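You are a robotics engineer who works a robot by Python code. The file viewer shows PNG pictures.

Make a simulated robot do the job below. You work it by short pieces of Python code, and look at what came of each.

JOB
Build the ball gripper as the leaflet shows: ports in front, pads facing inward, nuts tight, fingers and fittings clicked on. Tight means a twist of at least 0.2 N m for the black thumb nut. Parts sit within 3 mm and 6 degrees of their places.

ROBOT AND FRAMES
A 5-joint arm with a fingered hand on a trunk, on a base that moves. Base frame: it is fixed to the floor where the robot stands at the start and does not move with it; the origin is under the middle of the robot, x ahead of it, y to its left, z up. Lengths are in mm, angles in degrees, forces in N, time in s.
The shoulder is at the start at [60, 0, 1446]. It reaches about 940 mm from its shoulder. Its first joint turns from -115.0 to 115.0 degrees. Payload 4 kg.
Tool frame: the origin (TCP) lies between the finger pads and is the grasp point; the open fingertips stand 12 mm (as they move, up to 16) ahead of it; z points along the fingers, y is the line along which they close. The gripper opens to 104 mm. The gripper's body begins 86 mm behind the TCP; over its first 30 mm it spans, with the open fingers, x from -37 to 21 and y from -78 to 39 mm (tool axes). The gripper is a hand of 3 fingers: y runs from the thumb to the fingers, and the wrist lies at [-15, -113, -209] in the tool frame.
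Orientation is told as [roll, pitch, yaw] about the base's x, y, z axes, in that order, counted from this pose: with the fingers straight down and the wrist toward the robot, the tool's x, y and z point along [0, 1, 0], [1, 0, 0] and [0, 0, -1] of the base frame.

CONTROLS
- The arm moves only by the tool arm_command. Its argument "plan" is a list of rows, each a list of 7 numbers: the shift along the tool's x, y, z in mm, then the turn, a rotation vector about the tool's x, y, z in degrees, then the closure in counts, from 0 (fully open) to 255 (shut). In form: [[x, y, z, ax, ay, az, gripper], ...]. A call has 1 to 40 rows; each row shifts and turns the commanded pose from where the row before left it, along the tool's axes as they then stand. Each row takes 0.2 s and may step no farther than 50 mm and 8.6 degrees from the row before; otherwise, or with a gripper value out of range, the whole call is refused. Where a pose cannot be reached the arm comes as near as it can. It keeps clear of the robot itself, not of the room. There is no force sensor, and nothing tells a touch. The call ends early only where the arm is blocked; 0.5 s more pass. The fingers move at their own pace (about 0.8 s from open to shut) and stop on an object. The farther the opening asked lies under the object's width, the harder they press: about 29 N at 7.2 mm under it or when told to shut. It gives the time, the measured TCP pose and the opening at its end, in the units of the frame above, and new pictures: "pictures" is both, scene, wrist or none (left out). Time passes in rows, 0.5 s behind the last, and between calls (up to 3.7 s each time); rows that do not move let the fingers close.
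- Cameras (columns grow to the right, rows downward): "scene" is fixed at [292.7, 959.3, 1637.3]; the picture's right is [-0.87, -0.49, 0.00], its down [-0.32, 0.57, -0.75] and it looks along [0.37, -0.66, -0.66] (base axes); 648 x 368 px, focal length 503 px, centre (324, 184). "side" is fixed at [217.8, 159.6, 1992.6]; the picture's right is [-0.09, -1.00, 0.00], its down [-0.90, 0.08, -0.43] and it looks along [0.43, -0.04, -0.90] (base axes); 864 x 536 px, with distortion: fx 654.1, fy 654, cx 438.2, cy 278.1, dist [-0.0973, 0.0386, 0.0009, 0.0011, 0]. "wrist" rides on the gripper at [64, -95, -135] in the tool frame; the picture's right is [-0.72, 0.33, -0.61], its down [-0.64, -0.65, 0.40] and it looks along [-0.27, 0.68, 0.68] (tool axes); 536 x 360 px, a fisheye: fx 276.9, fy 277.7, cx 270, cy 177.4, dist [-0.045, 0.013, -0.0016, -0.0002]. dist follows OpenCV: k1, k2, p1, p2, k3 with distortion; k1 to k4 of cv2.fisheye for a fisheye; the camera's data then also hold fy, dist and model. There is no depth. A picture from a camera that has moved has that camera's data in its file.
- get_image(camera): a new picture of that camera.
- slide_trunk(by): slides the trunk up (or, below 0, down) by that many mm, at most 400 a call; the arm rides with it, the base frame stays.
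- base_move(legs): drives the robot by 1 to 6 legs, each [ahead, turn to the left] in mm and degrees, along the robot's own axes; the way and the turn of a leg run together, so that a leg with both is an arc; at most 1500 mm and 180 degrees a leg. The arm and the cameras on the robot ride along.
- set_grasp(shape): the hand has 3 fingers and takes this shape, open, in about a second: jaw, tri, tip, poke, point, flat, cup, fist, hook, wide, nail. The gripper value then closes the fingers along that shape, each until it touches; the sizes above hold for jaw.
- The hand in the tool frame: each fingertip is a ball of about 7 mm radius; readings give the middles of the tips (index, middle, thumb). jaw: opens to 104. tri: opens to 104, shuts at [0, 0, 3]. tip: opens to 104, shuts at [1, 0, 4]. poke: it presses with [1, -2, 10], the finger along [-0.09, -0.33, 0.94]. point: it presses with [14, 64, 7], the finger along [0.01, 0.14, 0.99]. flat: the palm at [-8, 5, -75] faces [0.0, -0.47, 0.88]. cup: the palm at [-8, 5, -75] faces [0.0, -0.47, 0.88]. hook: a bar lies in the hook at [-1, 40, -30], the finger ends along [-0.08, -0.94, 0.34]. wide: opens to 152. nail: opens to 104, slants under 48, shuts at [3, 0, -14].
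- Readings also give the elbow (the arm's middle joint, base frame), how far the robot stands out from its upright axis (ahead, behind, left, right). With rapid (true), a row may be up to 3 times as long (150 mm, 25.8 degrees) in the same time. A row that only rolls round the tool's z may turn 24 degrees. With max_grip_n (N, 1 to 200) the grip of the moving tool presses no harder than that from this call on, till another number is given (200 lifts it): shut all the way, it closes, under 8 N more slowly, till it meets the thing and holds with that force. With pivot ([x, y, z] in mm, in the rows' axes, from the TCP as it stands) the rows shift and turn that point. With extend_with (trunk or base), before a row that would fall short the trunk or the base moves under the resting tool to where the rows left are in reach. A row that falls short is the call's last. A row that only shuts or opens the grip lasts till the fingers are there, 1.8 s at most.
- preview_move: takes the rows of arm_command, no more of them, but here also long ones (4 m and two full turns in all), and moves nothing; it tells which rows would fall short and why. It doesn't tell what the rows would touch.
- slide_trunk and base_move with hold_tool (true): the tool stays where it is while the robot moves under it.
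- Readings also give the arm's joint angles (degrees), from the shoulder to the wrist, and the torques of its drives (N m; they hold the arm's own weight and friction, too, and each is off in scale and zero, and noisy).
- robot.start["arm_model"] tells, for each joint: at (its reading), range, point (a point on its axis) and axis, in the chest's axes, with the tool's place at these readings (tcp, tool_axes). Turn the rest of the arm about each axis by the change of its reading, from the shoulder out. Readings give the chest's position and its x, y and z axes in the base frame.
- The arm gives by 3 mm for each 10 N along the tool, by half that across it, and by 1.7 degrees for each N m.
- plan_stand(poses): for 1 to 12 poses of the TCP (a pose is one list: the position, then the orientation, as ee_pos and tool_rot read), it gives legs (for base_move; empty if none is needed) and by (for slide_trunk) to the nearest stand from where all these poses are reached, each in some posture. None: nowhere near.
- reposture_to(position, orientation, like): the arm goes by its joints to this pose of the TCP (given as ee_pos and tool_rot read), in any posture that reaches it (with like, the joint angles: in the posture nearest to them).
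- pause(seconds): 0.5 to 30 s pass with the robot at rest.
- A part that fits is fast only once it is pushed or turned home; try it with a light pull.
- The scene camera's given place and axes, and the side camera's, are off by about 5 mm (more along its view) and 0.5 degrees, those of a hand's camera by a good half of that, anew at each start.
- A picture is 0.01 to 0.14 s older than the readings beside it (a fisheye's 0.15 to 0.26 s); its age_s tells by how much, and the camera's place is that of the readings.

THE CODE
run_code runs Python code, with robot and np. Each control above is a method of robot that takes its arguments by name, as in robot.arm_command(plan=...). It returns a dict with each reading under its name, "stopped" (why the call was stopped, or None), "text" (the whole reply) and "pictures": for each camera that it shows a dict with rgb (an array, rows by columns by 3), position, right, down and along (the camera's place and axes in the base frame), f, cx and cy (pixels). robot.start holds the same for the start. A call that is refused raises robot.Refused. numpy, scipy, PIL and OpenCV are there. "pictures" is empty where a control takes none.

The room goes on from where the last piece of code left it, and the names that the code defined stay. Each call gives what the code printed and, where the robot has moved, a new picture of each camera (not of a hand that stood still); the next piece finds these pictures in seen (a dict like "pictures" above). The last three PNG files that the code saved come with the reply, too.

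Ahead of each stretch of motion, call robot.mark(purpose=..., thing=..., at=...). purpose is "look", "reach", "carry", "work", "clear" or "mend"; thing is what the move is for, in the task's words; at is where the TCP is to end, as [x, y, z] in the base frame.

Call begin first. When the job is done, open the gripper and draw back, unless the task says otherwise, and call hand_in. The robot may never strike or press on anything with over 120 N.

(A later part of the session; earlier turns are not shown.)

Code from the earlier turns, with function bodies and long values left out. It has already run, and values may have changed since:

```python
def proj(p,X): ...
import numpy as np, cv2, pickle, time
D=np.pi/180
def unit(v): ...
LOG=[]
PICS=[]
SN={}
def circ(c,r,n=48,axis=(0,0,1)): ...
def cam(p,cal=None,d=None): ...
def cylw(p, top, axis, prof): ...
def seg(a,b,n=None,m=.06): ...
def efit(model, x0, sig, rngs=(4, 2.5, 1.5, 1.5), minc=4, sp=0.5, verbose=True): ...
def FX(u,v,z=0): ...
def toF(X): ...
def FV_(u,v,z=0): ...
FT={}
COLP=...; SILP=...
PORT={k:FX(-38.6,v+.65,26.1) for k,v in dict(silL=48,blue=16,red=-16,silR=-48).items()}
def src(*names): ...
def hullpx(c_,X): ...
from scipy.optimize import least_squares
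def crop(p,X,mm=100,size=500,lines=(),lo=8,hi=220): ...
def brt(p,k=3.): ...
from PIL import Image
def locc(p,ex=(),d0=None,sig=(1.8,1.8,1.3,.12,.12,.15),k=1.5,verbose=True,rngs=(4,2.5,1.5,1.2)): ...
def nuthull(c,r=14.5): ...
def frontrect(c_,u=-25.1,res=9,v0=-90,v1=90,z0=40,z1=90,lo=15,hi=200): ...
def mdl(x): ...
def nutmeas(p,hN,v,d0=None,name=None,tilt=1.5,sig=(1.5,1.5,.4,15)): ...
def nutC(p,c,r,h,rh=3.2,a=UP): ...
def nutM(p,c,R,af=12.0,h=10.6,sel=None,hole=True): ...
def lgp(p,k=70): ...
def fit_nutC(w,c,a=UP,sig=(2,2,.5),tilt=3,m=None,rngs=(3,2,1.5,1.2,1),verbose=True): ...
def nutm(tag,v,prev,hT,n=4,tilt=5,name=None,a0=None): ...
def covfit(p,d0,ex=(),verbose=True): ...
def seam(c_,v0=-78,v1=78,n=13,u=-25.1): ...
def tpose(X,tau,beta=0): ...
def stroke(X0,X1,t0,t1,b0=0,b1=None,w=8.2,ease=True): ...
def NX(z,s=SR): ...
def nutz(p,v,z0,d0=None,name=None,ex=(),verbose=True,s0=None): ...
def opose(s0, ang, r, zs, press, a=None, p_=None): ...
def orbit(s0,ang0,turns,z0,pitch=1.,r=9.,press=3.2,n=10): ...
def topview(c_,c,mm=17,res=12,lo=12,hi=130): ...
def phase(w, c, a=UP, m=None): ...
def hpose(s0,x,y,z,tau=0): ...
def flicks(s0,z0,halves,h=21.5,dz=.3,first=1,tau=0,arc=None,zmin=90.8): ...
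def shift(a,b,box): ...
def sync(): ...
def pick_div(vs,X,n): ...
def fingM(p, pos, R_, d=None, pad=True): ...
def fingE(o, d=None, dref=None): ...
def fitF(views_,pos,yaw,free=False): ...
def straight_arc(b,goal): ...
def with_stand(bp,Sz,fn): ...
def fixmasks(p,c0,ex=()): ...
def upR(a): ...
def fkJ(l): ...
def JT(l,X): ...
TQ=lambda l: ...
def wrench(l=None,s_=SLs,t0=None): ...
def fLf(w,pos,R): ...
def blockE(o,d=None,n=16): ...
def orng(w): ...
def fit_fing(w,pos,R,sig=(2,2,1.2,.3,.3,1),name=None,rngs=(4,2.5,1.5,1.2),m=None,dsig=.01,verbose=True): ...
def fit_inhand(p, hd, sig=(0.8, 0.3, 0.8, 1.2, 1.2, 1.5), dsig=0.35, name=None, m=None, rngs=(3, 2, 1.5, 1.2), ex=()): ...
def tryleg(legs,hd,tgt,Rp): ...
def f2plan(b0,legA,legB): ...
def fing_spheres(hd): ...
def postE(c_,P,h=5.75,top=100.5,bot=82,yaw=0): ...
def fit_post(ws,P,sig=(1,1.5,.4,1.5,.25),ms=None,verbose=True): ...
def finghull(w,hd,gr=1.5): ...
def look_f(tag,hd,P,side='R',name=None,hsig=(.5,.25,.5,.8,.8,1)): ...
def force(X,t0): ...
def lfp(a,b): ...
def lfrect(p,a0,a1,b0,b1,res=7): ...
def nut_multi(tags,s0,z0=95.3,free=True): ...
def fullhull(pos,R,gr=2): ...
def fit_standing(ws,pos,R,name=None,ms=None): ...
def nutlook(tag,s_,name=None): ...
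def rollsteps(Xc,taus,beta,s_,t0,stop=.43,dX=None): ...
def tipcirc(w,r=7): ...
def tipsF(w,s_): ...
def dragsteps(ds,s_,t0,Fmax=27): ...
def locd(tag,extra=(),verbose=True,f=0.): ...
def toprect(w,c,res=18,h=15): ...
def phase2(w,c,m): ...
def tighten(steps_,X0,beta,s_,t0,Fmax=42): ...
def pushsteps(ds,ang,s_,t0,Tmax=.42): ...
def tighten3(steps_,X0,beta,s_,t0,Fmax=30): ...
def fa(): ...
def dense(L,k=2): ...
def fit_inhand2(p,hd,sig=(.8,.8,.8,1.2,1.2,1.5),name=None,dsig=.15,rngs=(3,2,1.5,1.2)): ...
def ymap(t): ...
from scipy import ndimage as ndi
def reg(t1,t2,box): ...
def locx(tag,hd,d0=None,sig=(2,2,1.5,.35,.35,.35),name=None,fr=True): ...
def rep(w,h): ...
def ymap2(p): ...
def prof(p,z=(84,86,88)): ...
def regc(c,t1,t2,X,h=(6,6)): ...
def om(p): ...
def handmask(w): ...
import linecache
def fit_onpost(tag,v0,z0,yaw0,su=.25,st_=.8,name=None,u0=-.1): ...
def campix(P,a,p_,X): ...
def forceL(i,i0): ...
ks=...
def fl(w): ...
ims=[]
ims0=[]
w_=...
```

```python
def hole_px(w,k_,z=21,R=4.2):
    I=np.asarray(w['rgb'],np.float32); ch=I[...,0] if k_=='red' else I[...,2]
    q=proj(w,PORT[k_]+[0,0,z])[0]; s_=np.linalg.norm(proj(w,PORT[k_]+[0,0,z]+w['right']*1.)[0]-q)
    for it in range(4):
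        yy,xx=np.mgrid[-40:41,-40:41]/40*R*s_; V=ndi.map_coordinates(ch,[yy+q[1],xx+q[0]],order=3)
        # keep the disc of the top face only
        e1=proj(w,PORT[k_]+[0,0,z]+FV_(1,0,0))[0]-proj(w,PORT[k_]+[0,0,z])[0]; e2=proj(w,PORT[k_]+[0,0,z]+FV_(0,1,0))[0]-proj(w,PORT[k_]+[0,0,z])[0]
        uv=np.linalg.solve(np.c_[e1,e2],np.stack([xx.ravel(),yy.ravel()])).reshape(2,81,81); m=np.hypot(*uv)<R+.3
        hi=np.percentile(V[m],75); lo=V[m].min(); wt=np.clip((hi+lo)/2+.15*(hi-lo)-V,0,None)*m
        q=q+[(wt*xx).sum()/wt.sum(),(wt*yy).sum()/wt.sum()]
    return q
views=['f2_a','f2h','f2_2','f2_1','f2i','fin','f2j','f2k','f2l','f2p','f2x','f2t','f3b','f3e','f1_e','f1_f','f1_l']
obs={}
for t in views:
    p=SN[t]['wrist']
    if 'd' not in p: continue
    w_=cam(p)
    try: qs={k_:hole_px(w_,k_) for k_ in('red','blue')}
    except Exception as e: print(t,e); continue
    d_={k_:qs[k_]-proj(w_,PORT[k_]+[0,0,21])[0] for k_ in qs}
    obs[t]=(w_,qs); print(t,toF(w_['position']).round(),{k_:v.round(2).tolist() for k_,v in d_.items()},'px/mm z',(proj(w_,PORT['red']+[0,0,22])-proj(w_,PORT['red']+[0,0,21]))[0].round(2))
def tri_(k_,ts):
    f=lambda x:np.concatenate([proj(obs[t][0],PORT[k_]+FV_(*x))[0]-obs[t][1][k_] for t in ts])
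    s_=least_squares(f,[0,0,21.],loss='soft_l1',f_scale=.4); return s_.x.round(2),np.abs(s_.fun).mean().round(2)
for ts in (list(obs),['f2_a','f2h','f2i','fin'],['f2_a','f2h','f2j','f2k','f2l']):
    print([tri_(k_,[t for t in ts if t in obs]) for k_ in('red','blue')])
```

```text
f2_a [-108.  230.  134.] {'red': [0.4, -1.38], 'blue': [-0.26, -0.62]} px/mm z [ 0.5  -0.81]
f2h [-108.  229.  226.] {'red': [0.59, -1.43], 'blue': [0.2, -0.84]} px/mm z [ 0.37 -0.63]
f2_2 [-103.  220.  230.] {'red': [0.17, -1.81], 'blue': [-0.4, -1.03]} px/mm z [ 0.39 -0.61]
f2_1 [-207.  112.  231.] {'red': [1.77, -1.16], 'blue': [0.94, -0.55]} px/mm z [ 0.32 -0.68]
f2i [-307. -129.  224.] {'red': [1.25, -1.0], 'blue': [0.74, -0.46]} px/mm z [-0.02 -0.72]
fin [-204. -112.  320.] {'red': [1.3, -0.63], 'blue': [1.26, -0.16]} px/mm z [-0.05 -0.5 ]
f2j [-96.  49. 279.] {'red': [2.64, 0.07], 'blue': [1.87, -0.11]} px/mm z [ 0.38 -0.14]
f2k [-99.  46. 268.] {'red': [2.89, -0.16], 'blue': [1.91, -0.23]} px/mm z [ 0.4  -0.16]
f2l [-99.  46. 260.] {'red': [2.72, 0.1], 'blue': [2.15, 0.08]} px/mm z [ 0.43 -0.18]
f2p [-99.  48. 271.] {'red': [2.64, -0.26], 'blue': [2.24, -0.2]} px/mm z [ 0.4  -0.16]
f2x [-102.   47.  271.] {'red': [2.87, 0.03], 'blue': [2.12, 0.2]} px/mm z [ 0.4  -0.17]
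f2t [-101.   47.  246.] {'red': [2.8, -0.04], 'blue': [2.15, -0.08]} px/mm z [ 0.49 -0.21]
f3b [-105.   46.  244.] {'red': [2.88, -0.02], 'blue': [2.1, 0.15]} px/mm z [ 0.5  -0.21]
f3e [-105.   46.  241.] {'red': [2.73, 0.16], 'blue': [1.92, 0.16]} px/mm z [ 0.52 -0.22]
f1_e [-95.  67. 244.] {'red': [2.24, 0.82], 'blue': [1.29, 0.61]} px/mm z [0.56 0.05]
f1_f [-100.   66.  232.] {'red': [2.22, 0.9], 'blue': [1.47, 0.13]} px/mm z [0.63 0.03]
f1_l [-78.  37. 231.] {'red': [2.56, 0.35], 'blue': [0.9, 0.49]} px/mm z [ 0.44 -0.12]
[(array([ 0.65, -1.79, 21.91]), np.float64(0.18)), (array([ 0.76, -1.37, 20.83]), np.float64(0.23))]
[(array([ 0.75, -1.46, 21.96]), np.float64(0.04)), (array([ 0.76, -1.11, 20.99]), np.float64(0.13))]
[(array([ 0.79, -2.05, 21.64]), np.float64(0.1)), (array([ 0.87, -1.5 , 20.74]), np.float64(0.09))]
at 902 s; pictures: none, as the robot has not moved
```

```python
for t in ['g5','g6','g7','g8','h1','h2','h3','h4','h5','h6','h7','h8','h9','j5','j6','j7','j8','j9','k1','k2','k3']:
    if t in SN and 'wrist' in SN[t]:
        p=SN[t]['wrist']; w_=cam(p); print(t,toF(p['tp']).round(1),'cam',toF(w_['position']).round(),'d' in p,proj(w_,np.array([PORT[k_]+[0,0,20] for k_ in('silL','blue','red','silR')])).round().tolist(),np.round(p['tips'][[0,2],1],0))
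ims=[]
for t in('h1','h2','h3','h4','h5','h6','h7','h8','h9'):
    if t in SN and 'wrist' in SN[t]:
        w_=cam(SN[t]['wrist']); L=[]
        for k_ in('red','blue'): L+=[circ(PORT[k_],7),circ(PORT[k_]+[0,0,19.5],7),circ(PORT[k_]+[0,0,19.5],2.7)]
        im=crop(w_,(PORT['red']+PORT['blue'])/2+[0,0,10],36,600,lines=L,lo=10,hi=200); cv2.putText(im,t,(5,25),0,1,(255,255,0),2); ims.append(im)
while len(ims)<9: ims.append(ims[-1]*0)
Image.fromarray(np.vstack([np.hstack(ims[i:i+3]) for i in(0,3,6)])).save('blue_hist.png')
```

```text
g5 [-38.9 -14.7  45.7] cam [ 17.  88. 182.] True [[212.0, 308.0], [238.0, 263.0], [260.0, 224.0], [278.0, 192.0]] [ 17. -18.]
g6 [-37.3 -16.5  43.4] cam [ 17.  86. 178.] True [[214.0, 311.0], [240.0, 265.0], [262.0, 225.0], [280.0, 193.0]] [ 10. -12.]
g7 [-38.3 -14.2  46.5] cam [ 16.  86. 182.] True [[209.0, 310.0], [236.0, 265.0], [258.0, 226.0], [276.0, 193.0]] [ 11. -11.]
g8 [-38.  -15.5  47. ] cam [ 16.  85. 183.] True [[209.0, 311.0], [235.0, 266.0], [257.0, 226.0], [275.0, 194.0]] [ 11. -12.]
h1 [363.2 259.6  12.6] cam [265. 330. 144.] False [[258.0, 617.0], [278.0, 612.0], [295.0, 605.0], [311.0, 599.0]] [ 58. -60.]
h2 [364.1 269.6 -12.8] cam [284. 338. 131.] False [[406.0, 582.0], [422.0, 570.0], [435.0, 558.0], [446.0, 547.0]] [ 58. -55.]
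h3 [393.2 268.3 -13.3] cam [327. 335. 138.] False [[378.0, 585.0], [395.0, 575.0], [410.0, 564.0], [423.0, 554.0]] [ 32. -33.]
h4 [396.4 272.8 -12.2] cam [330. 339. 139.] False [[376.0, 586.0], [392.0, 576.0], [407.0, 566.0], [420.0, 556.0]] [ 28. -31.]
h5 [395.5 273.6 -13.2] cam [330. 340. 138.] False [[376.0, 586.0], [393.0, 576.0], [407.0, 565.0], [420.0, 556.0]] [ 24. -26.]
h6 [395.7 273.7   1.1] cam [328. 340. 152.] False [[370.0, 583.0], [387.0, 573.0], [402.0, 564.0], [415.0, 554.0]] [ 22. -21.]
h7 [352.3 281.8  50.8] cam [290. 347. 204.] False [[325.0, 557.0], [343.0, 550.0], [358.0, 543.0], [372.0, 536.0]] [ 22. -21.]
h8 [ -2.1 -64.9 127.1] cam [ 50.   6. 283.] True [[201.0, 371.0], [215.0, 341.0], [230.0, 311.0], [244.0, 280.0]] [ 22. -21.]
h9 [ -1.9 -67.5 120.4] cam [ 50.   4. 276.] True [[199.0, 376.0], [215.0, 345.0], [230.0, 314.0], [245.0, 283.0]] [ 22. -21.]
j5 [  -0.7 -238.1 -840.1] cam [ -23. -120. -708.] False [[573.0, -35.0], [601.0, -40.0], [626.0, -42.0], [647.0, -43.0]] [ 14. -16.]
j6 [  -2.6 -237.8 -812.7] cam [ -25. -120. -681.] False [[568.0, -35.0], [597.0, -41.0], [623.0, -43.0], [645.0, -44.0]] [  7. -16.]
j7 [-287.5 -330.6 -788.4] cam [-241. -221. -656.] False [[382.0, 32.0], [416.0, -10.0], [446.0, -46.0], [474.0, -78.0]] [  7. -16.]
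j8 [-288.4 -331.2 -388.5] cam [-241. -222. -256.] False [[297.0, 258.0], [269.0, 171.0], [260.0, 78.0], [268.0, -14.0]] [  7. -16.]
j9 [-289.7 -330.7   10.4] cam [-243. -221.  143.] False [[-218.0, 178.0], [-215.0, 153.0], [-208.0, 125.0], [-196.0, 97.0]] [  7. -16.]
k1 [ -94.8 -170.     9.8] cam [-189.  -40.   87.] False [[50.0, 519.0], [60.0, 479.0], [74.0, 432.0], [92.0, 383.0]] [  7. -16.]
k2 [ -95.1 -170.4   -4. ] cam [-189.  -40.   74.] False [[24.0, 510.0], [33.0, 468.0], [48.0, 420.0], [69.0, 370.0]] [  7. -16.]
k3 [ -97.1 -170.5   -9.9] cam [-191.  -41.   68.] False [[11.0, 502.0], [21.0, 461.0], [37.0, 413.0], [58.0, 364.0]] [  7. -16.]
at 902 s; pictures: blue_hist.png
```

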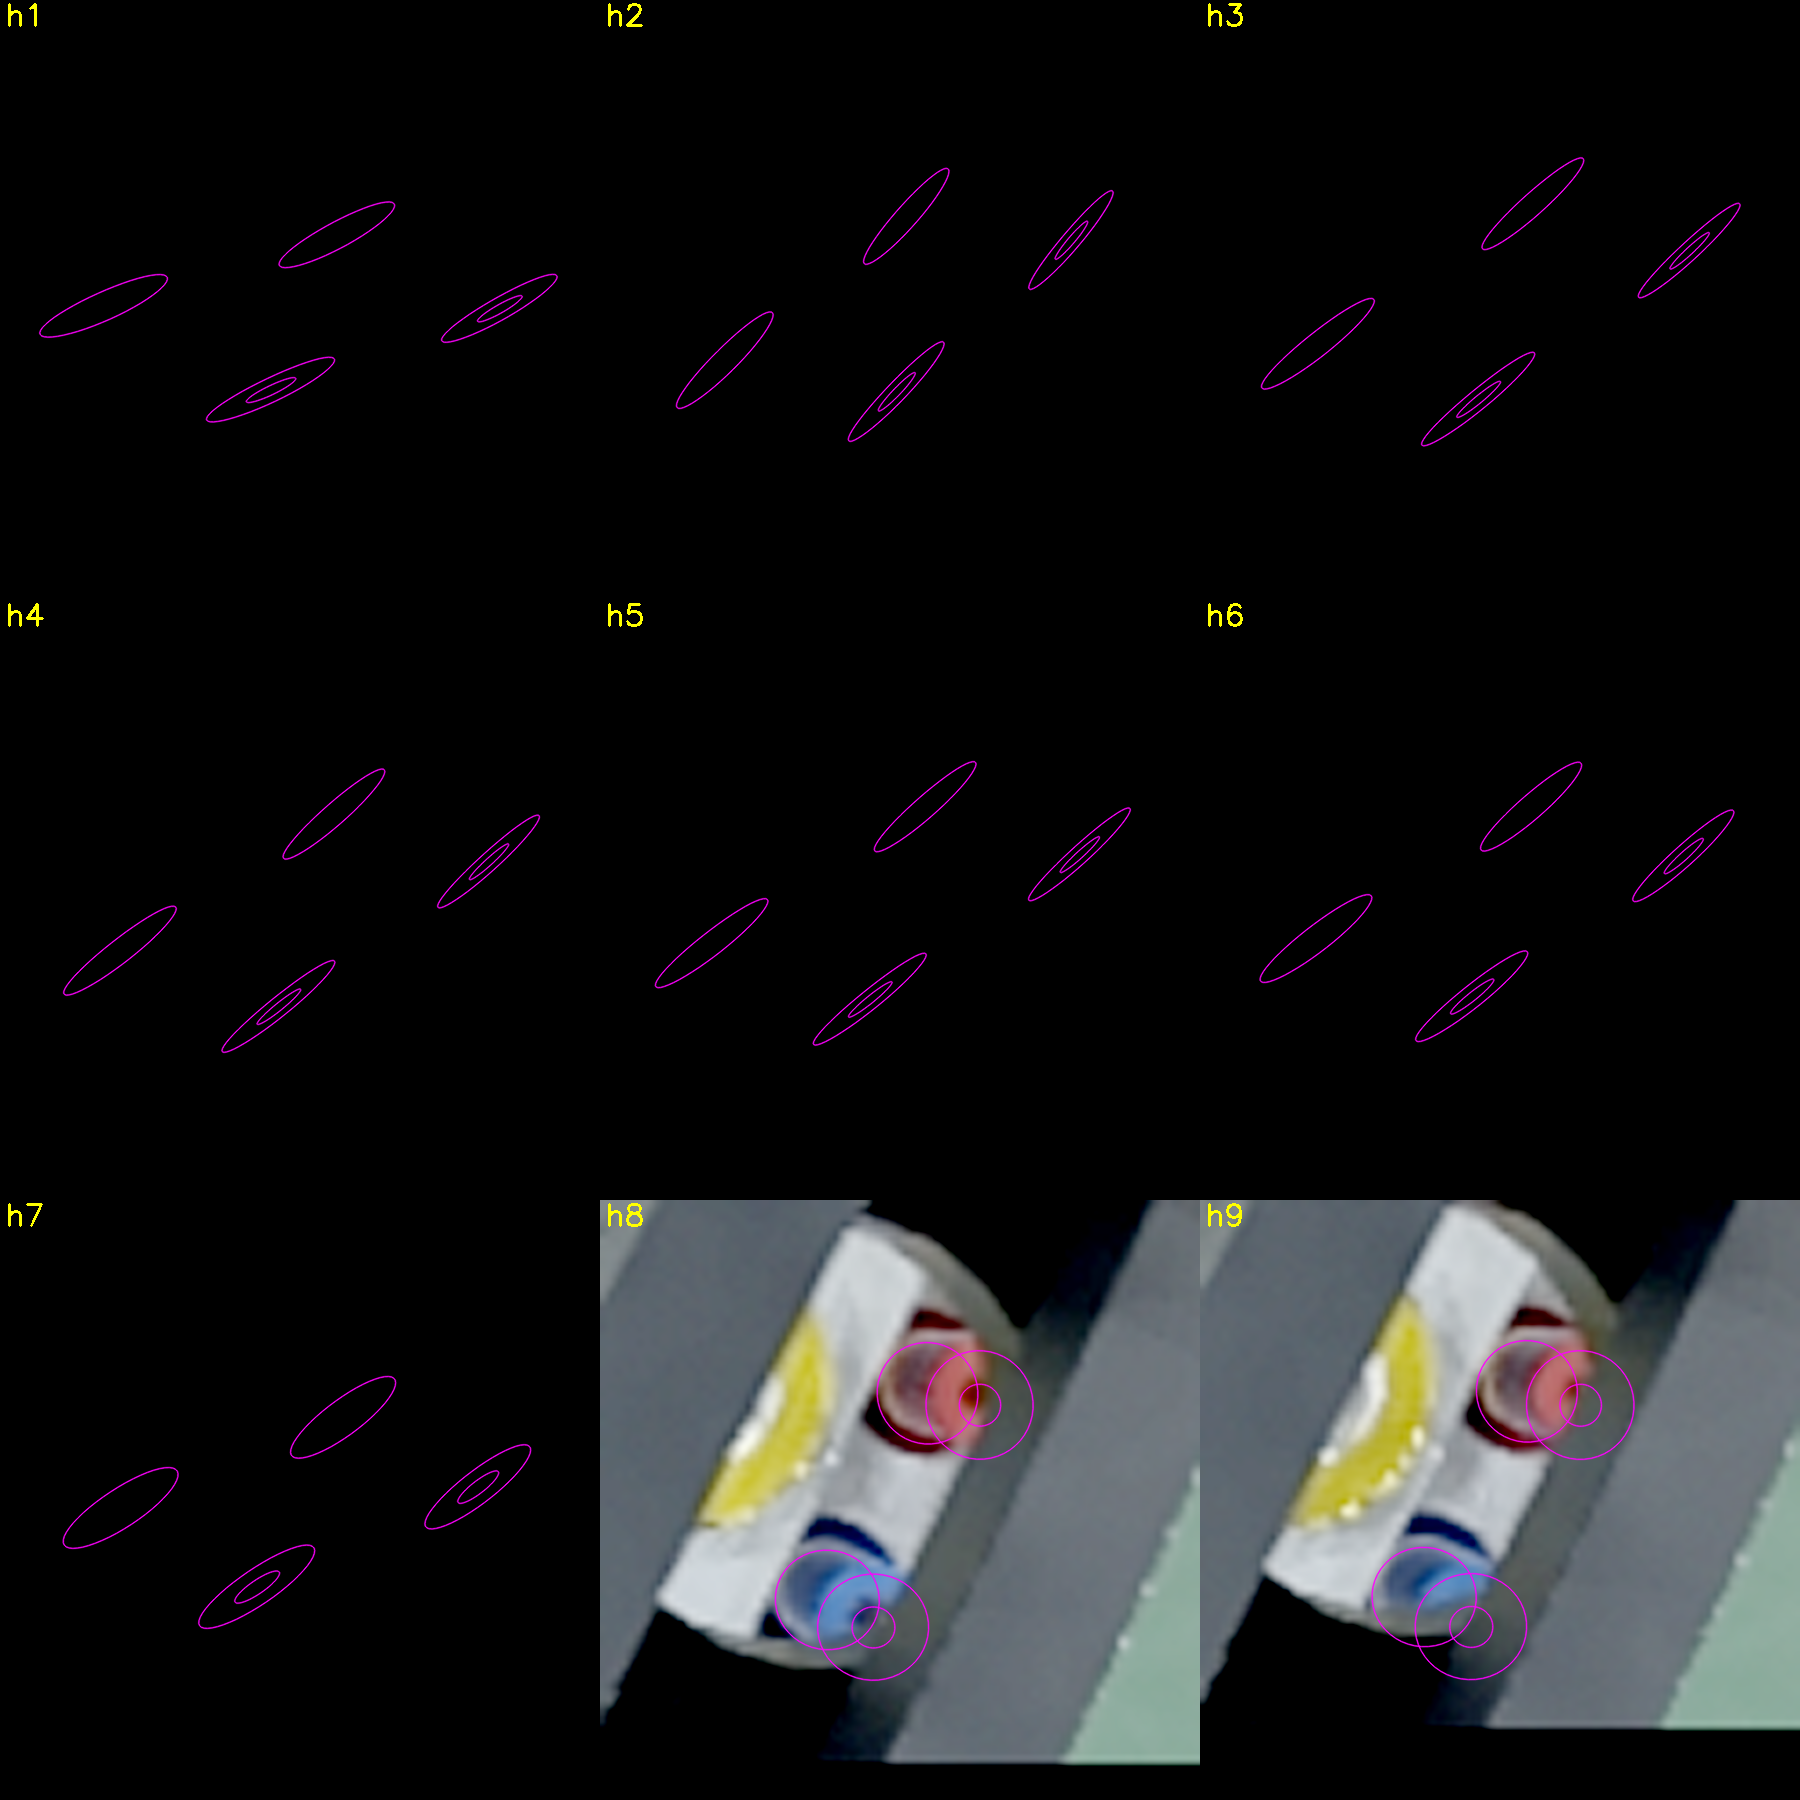

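```python
sel=[]
for p in PICS:
    if p['cam']=='wrist':
        f=toF(p['tp'])
        if -50<f[0]<-25 and abs(f[1])<60 and 25<f[2]<80:
            sel.append(p); print(p['id'],p['tag'],f.round(1),'d' in p,np.round(p['tips'][[0,2],1],0))
ims=[]
for p in sel:
    f=toF(p['tp'])
    if 5<f[1]<25 or (f[1]>35 and len(ims)<12):
        w_=cam(p); L=[]
        for k_ in('red','blue'): L+=[circ(PORT[k_],7),circ(PORT[k_]+[0,0,19.5],7),circ(PORT[k_]+[0,0,19.5],2.7)]
        im=crop(w_,PORT['blue']+FV_(0,-8,10),36,450,lines=L,lo=10,hi=200); cv2.putText(im,p['tag']+' %d'%p['id'],(5,25),0,1,(255,255,0),2); ims.append(im)
while len(ims)<12: ims.append(ims[-1]*0)
Image.fromarray(np.vstack([np.hstack(ims[i:i+4]) for i in(0,4,8)])).save('blue_hist2.png')
```

```text
108 f5 [-40.  -43.8  67.2] True [ 10. -11.]
111 f6 [-42.6 -46.1  56.4] True [ 10. -11.]
112 f7 [-42.3 -46.8  49.8] True [11. -9.]
113 f8 [-42.2 -46.2  48. ] True [11. -8.]
114 f9 [-41.9 -45.9  49.8] True [12. -6.]
115 f9 [-41.9 -45.9  49.8] True [12. -6.]
118 f10 [-41.2 -45.1  47.1] True [ 12. -14.]
119 f11 [-32.7 -41.6  53.5] True [ 15. -15.]
120 f12 [-32.6 -41.5  53.5] True [ 11. -12.]
121 f13 [-37.9 -48.2  57.3] True [ 11. -12.]
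122 f14 [-36.9 -47.1  51.8] True [ 11. -11.]
123 f15 [-38.7 -50.2  49.5] True [ 11. -11.]
124 f16 [-38.4 -47.3  44.9] True [ 12. -11.]
125 f17 [-38.7 -46.9  41.6] True [ 11. -10.]
126 f18 [-40.4 -45.3  45.9] True [12. -9.]
127 f19 [-38.6 -47.   46.5] True [12. -9.]
132 g1 [-37.3 -16.8  59.7] True [ 11. -12.]
133 g2 [-38.6 -17.9  50.4] True [ 11. -12.]
134 g3 [-39.1 -17.4  39.1] True [  9. -12.]
135 g4 [-39.4 -16.1  48.5] True [ 11. -12.]
136 g5 [-38.9 -14.7  45.7] True [ 17. -18.]
137 g6 [-37.3 -16.5  43.4] True [ 10. -12.]
138 g7 [-38.3 -14.2  46.5] True [ 11. -11.]
139 g8 [-38.  -15.5  47. ] True [ 11. -12.]
144 h1 [-41.2  16.8  59.8] True [ 12. -11.]
145 h2 [-36.6  15.   50.4] True [ 12. -11.]
146 h3 [-35.1  14.7  40.9] True [ 8. -9.]
147 h4 [-35.8  13.9  47.4] True [ 8. -8.]
148 h5 [-38.6  13.5  46.9] True [ 13. -14.]
149 h6 [-39.9  17.8  46.4] True [ 20. -20.]
150 h7 [-40.3  15.2  37.6] True [ 10. -11.]
151 h8 [-40.   15.6  43.1] True [ 12. -12.]
152 h9 [-38.5  17.6  51. ] True [ 19. -19.]
157 i1 [-39.8  46.3  60.2] True [ 4. -9.]
158 i2 [-39.8  46.3  60.2] False [ 4. -9.]
229 r12 [-39.7  47.7  55.5] True [ 11. -12.]
230 r13 [-38.6  47.8  47.4] True [ 11. -12.]
231 r14 [-39.4  48.4  39.3] True [ 11. -11.]
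232 r15 [-37.8  47.4  42.8] True [ 11. -12.]
at 902 s; pictures: blue_hist2.png
```

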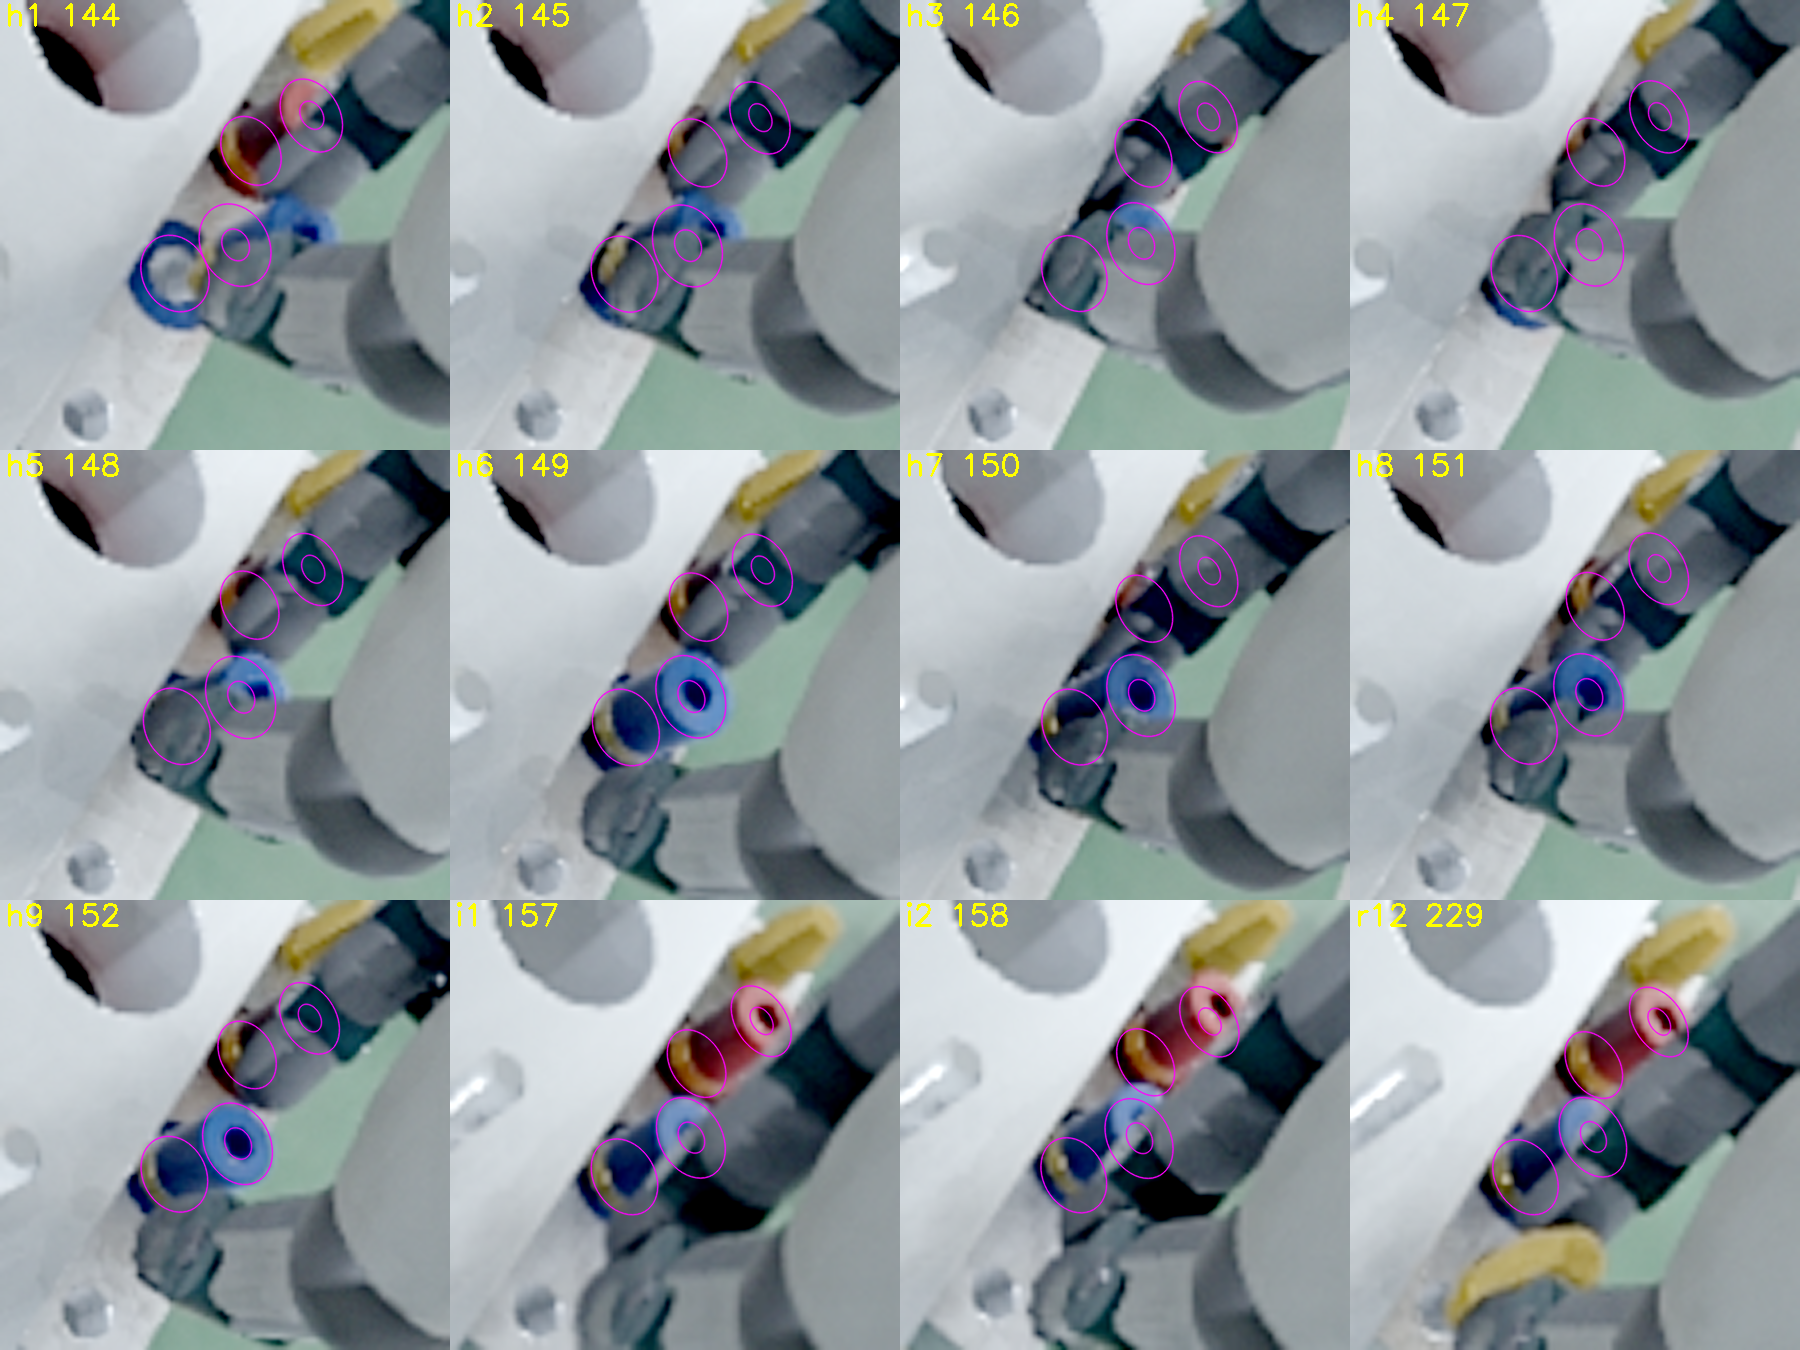

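```python
byid={p['id']:p for p in PICS}
def lvl(p,k_):
    w_=cam(p); q=hole_px(w_,k_,z=20); q0=proj(w_,PORT[k_]+[0,0,19.5])[0]; ez=proj(w_,PORT[k_]+[0,0,20.5])[0]-q0
    d_=q-q0; print(p['tag'],p['id'],k_,'dz %.2f'%(d_@ez/(ez@ez)),'across %.2f px'%(np.cross(ez,d_)/np.linalg.norm(ez)))
for i,k_ in((136,'red'),(157,'red'),(229,'red'),(230,'red'),(232,'red'),(149,'blue'),(150,'blue'),(152,'blue')): lvl(byid[i],k_)
print({k_:toF(v).round(2) for k_,v in FT.items()})
def yel(p):
    q=dict(p); I=np.asarray(p['rgb'],np.float32); o=np.clip(60+((I[...,0]+I[...,1])/2-I[...,2])/(I.mean(2)+15)*130,0,255); q['rgb']=np.repeat(o[...,None],3,2); q.pop('_E',None); return q
ims=[]
for t in('f2_a','f2h','f2_1','f2i'):
    w_=cam(SN[t]['wrist']); r_=[]
    for k_ in('silL','silR'):
        B=PORT[k_]+FV_(.75,-1.2,1.4)
        L=cylw(w_,B+[0,0,22],[0,0,-1],[(0,4),(10,6.3),(19,6.7),(22,6.7)])
        r_+=[crop(w_,B+[0,0,11],18,450,lines=L,lo=10,hi=210),crop(w_,B+[0,0,11],18,450,lo=10,hi=210)]
    ims.append(np.hstack(r_))
Image.fromarray(np.vstack(ims)).save('sil_views.png')
```

```text
g5 136 red dz 1.25 across 0.17 px
i1 157 red dz 1.82 across 0.18 px
r12 229 red dz 2.29 across 3.59 px
r13 230 red dz -0.41 across 9.29 px
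r15 232 red dz -1.18 across 5.77 px
h6 149 blue dz 1.48 across -0.02 px
h7 150 blue dz -0.14 across -0.31 px
h9 152 blue dz 0.07 across 0.00 px
{'silL': array([-104.34, -162.11,    3.82]), 'blue': array([365.45, 477.68,   1.01]), 'red': array([370.78, 427.53,   0.39]), 'silR': array([374.93, 377.54,   3.39])}
at 902 s; pictures: sil_views.png
```

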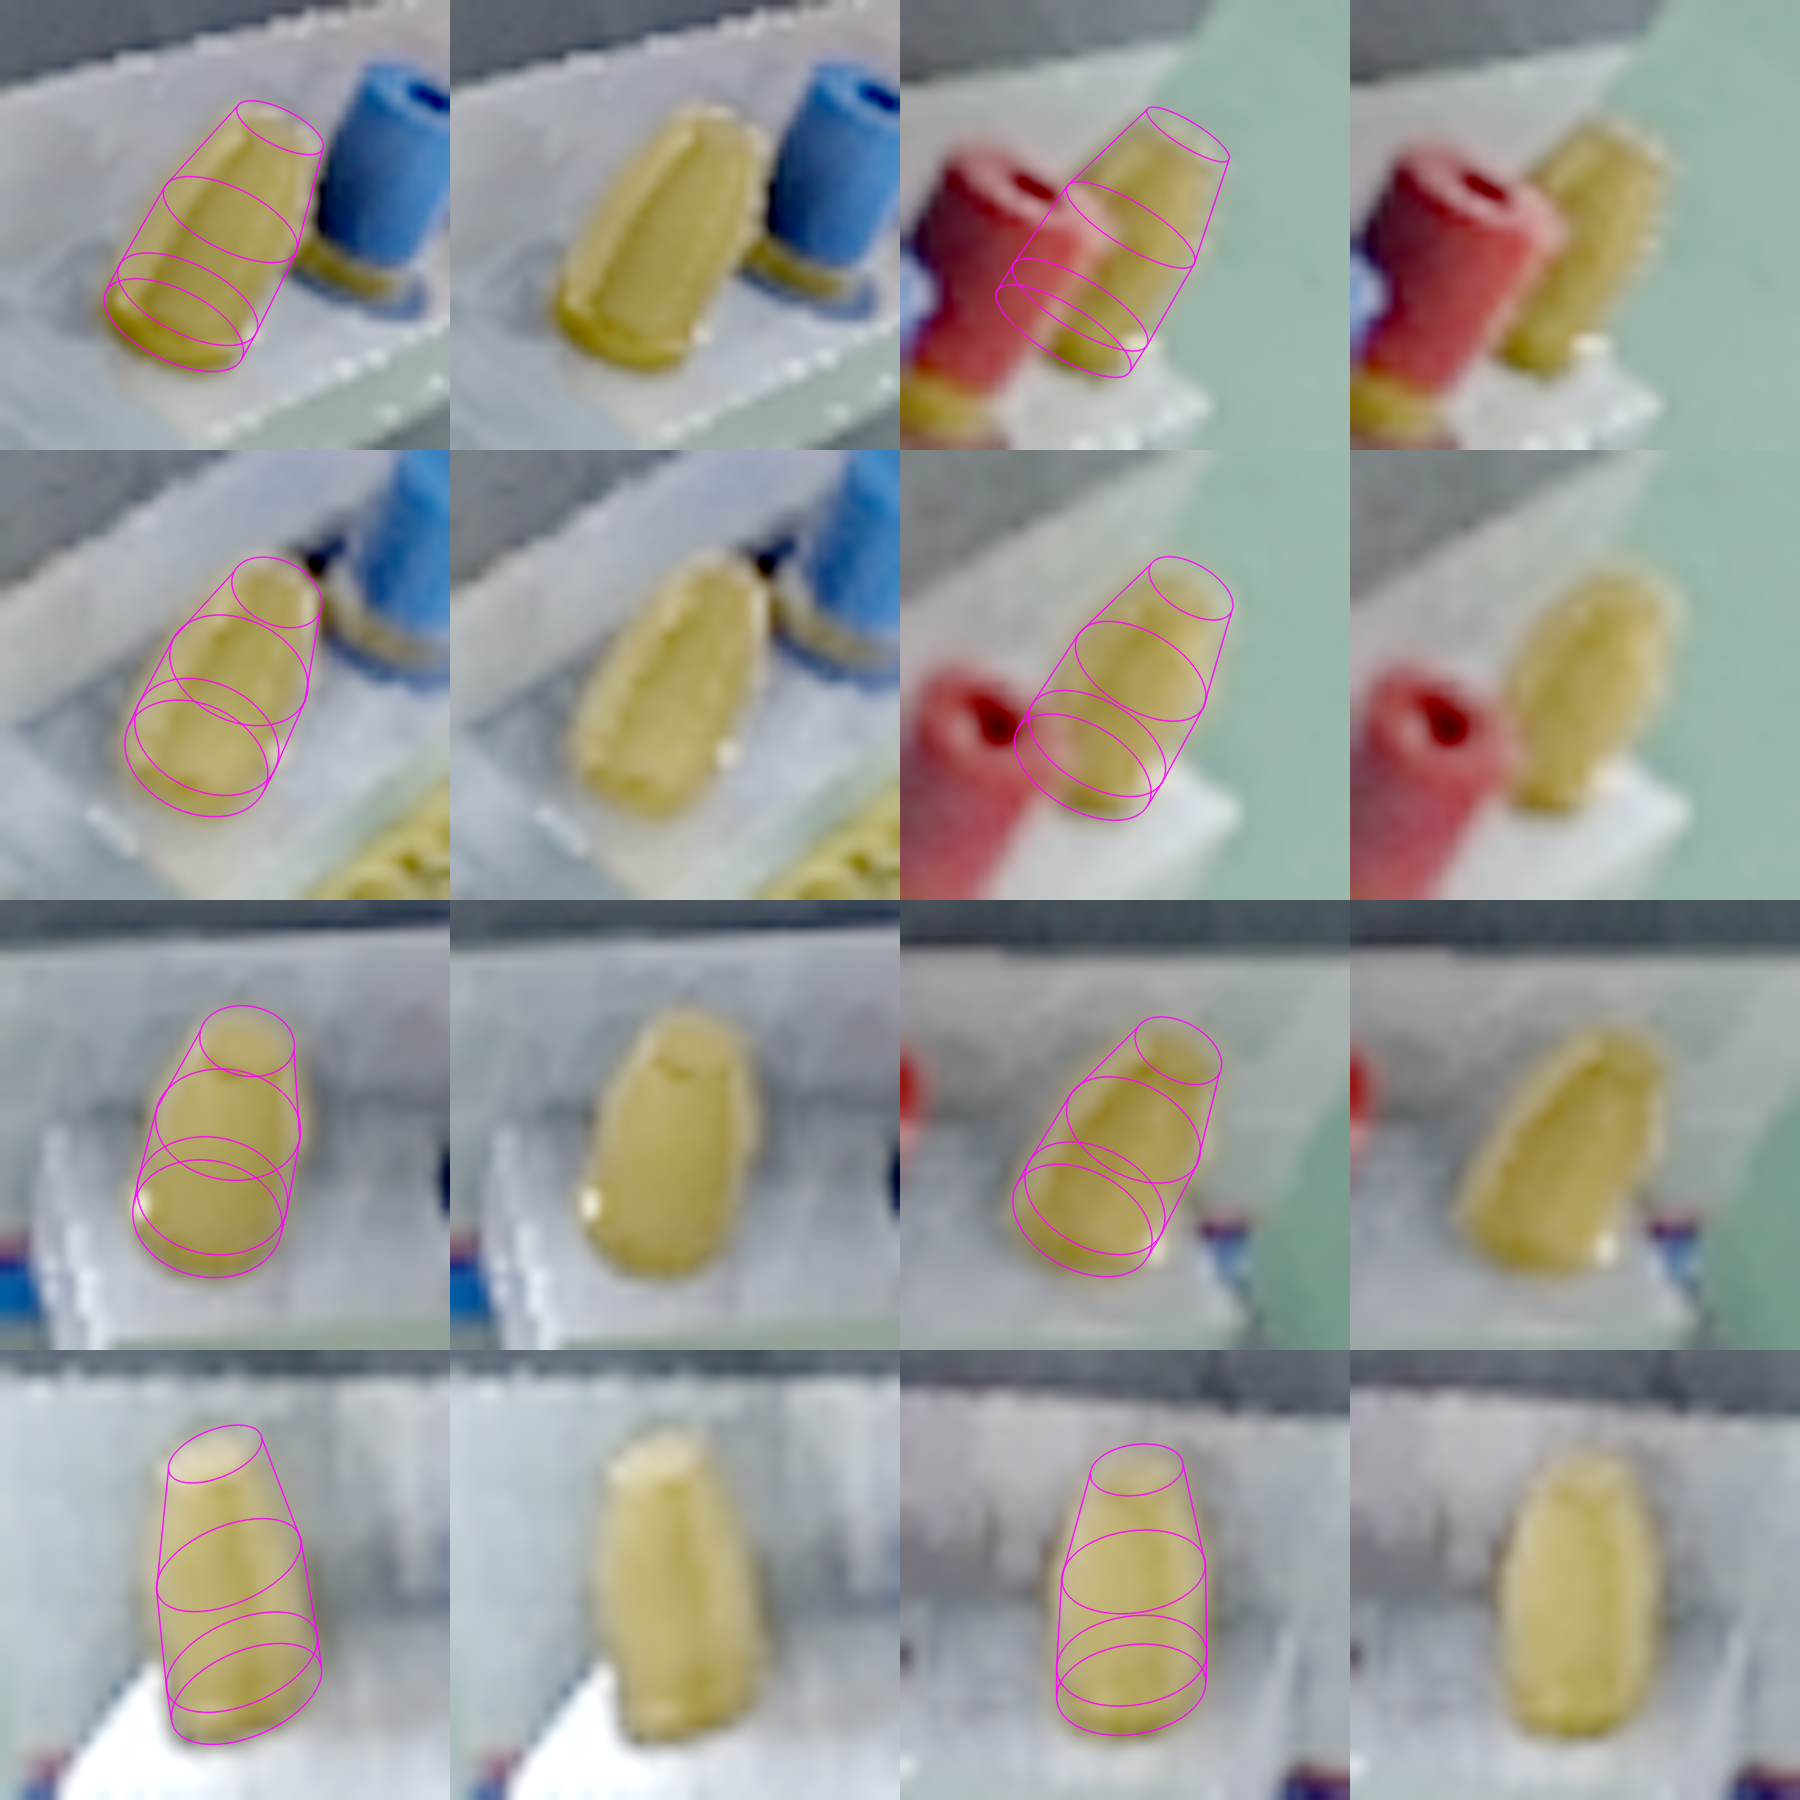

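```python
def silE(w,B,top,pr):
    # outline only: far arc of the top, near arc of the bottom, two side lines
    a_=unit(top-B); n=unit(np.cross(a_,B-w['position'])); f=np.cross(n,a_); f*=np.sign(f@(B-w['position']))
    Ln=np.linalg.norm(top-B); th=np.linspace(-65,65,12)*D
    L=[top+pr[0]*(np.cos(th)[:,None]*f+np.sin(th)[:,None]*n), B+pr[3]*(-np.cos(th)[:,None]*f+np.sin(th)[:,None]*n)]
    for sg in(1,-1):
        L.append(seg(top+sg*n*pr[0],top-a_*10+sg*n*pr[1],7,m=.2)); L.append(seg(top-a_*10+sg*n*pr[1],B+a_*3+sg*n*pr[2],7,m=.15))
    return L
vs=['f2_a','f2h','f2_2','f2_1','f2i','fin','f2j','f2t','f1_e']
Ws=[cam(SN[t]['wrist']) for t in vs]; Qs=[yel(w_) for w_ in Ws]
def occ(w_,k_):
    m=handmask(w_)
    for o in('red','blue'):
        if np.linalg.norm(PORT[o]-w_['position'])<np.linalg.norm(PORT[k_]-w_['position']) or 1:
            cv2.fillPoly(m,[np.round(hullpx(w_,[circ(PORT[o]+FV_(.75,-1.3,0),9.5),circ(PORT[o]+FV_(.75,-1.3,23),8)])).astype(np.int32)],1)
    return m
Ms={k_:[occ(w_,k_) for w_ in Ws] for k_ in('silL','silR')}
def mdl(x):
    o=[]
    for j,k_ in enumerate(('silL','silR')):
        y=x[5*j:5*j+5]; B=PORT[k_]+FV_(.75+y[0],-1.3+y[1],1.35+y[2]); T_=PORT[k_]+FV_(.75+y[3],-1.3+y[4],1.35+y[2]+22+x[10])
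        o+=[(q,silE(w_,B,T_,np.array([4,6.3,6.7,6.7])+x[11:15]),m) for w_,q,m in zip(Ws,Qs,Ms[k_])]
    return o
x=efit(mdl,np.zeros(15),[.6,.6,1.5,1,1]*2+[1.5,.5,.5,.5,.5],rngs=(2.5,2,1.5,1.2),minc=5)
print('silL',x[:5].round(2),'silR',x[5:10].round(2),'shape',x[10:].round(2))
print([int(d_[2].sum()) for d_ in efit.dat])
for sub in([0,1,2],[3,4,5]):
    def m2(y):
        xx=x.copy(); xx[2]=y[0]; xx[7]=y[1]; o=mdl(xx); return [o[i] for i in sub]+[o[i+len(vs)] for i in sub]
    print(sub,efit(m2,[x[2],x[7]],[2,2],rngs=(1.5,1.2),minc=5,verbose=False).round(2))
```

```text
efit [ 0.42  0.13  0.01  0.58  0.3   0.48 -0.18 -0.49  0.15  0.19 -1.59  0.31  0.46 -0.21  0.26] sd [0.11 0.07 0.14 0.11 0.08 0.11 0.12 0.15 0.11 0.12 0.18 0.09 0.06 0.08 0.1 ] n 883 med|e| 0.21
silL [0.42 0.13 0.01 0.58 0.3 ] silR [ 0.48 -0.18 -0.49  0.15  0.19] shape [-1.59  0.31  0.46 -0.21  0.26]
[42, 49, 49, 52, 52, 52, 52, 52, 52, 35, 41, 43, 52, 52, 52, 52, 52, 52]
[0, 1, 2] [-0.06 -0.62]
[3, 4, 5] [ 0.09 -0.31]
at 902 s; pictures: none, as the robot has not moved
```

```python
def chan(p,fn):
    q=dict(p); I=np.asarray(p['rgb'],np.float32); o=np.clip(fn(I),0,255); q['rgb']=np.repeat(o[...,None],3,2); q.pop('_E',None); return q
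def arcE(w,B,r,a0=-65,a1=65,n=14):
    a_=np.array([0,0,1.]); nn=unit(np.cross(a_,B-w['position'])); f=np.cross(nn,a_); f*=np.sign(f@(B-w['position'])); th=np.linspace(a0,a1,n)*D
    return B+r*(-np.cos(th)[:,None]*f+np.sin(th)[:,None]*nn)
Qb=[brt(w_,1.5) for w_ in Ws]; HM=[handmask(w_) for w_ in Ws]
x2=efit(lambda x:[(q,[arcE(w_,PORT[k_]+FV_(.75+x[0],-1.3+x[1],1.35+x[2]),9.5+x[3],-110,110,26) for k_ in('red','blue')],m) for w_,q,m in zip(Ws,Qb,HM)],np.zeros(4),[1,1,1.5,.7],rngs=(2,1.5,1.2,1.),minc=4)
print('rings',x2.round(2))
Qg=[chan(w_,lambda I:128+(I[...,1]-I[...,2])/(I.mean(2)+15)*130) for w_ in Ws]
for k_ in('blue','red'):
    x3=efit(lambda x:[(q,[arcE(w_,PORT[k_]+FV_(.75+x2[0]+x[0],-1.3+x2[1]+x[1],1.35+x[2]),6.96+x[3])],m) for w_,q,m in zip(Ws,Qg,HM)],np.zeros(4),[.2,.2,1.5,.05],rngs=(1.5,1.2,1.),minc=4)
    print(k_,x3.round(2))
ims=[]
for i in(0,1,3,4):
    w_=Ws[i]; L=[circ(PORT[k_]+FV_(.75+x2[0],-1.3+x2[1],1.35+x2[2]),r_) for k_ in PORT for r_ in((9.5+x2[3],6.96) if k_ in('red','blue') else (6.96,))]
    ims.append(crop(w_,FX(-38.6,0,32),58,1300,lines=L,lo=10,hi=210)[400:900] if i>1 else crop(w_,FX(-38.6,10,32),50,1300,lines=L,lo=10,hi=210)[450:950])
Image.fromarray(np.vstack(ims)).save('ledge_lvl.png')
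```

```text
efit [-0.08  0.18 -0.56  0.75] sd [0.05 0.05 0.08 0.04] n 458 med|e| 0.13
rings [-0.08  0.18 -0.56  0.75]
efit [-0.23  0.25 -0.39  0.05] sd [0.1  0.09 0.12 0.05] n 118 med|e| 0.22
blue [-0.23  0.25 -0.39  0.05]
efit [-0.69  0.16  0.07  0.07] sd [0.11 0.11 0.14 0.05] n 121 med|e| 0.30
red [-0.69  0.16  0.07  0.07]
at 902 s; pictures: ledge_lvl.png
```

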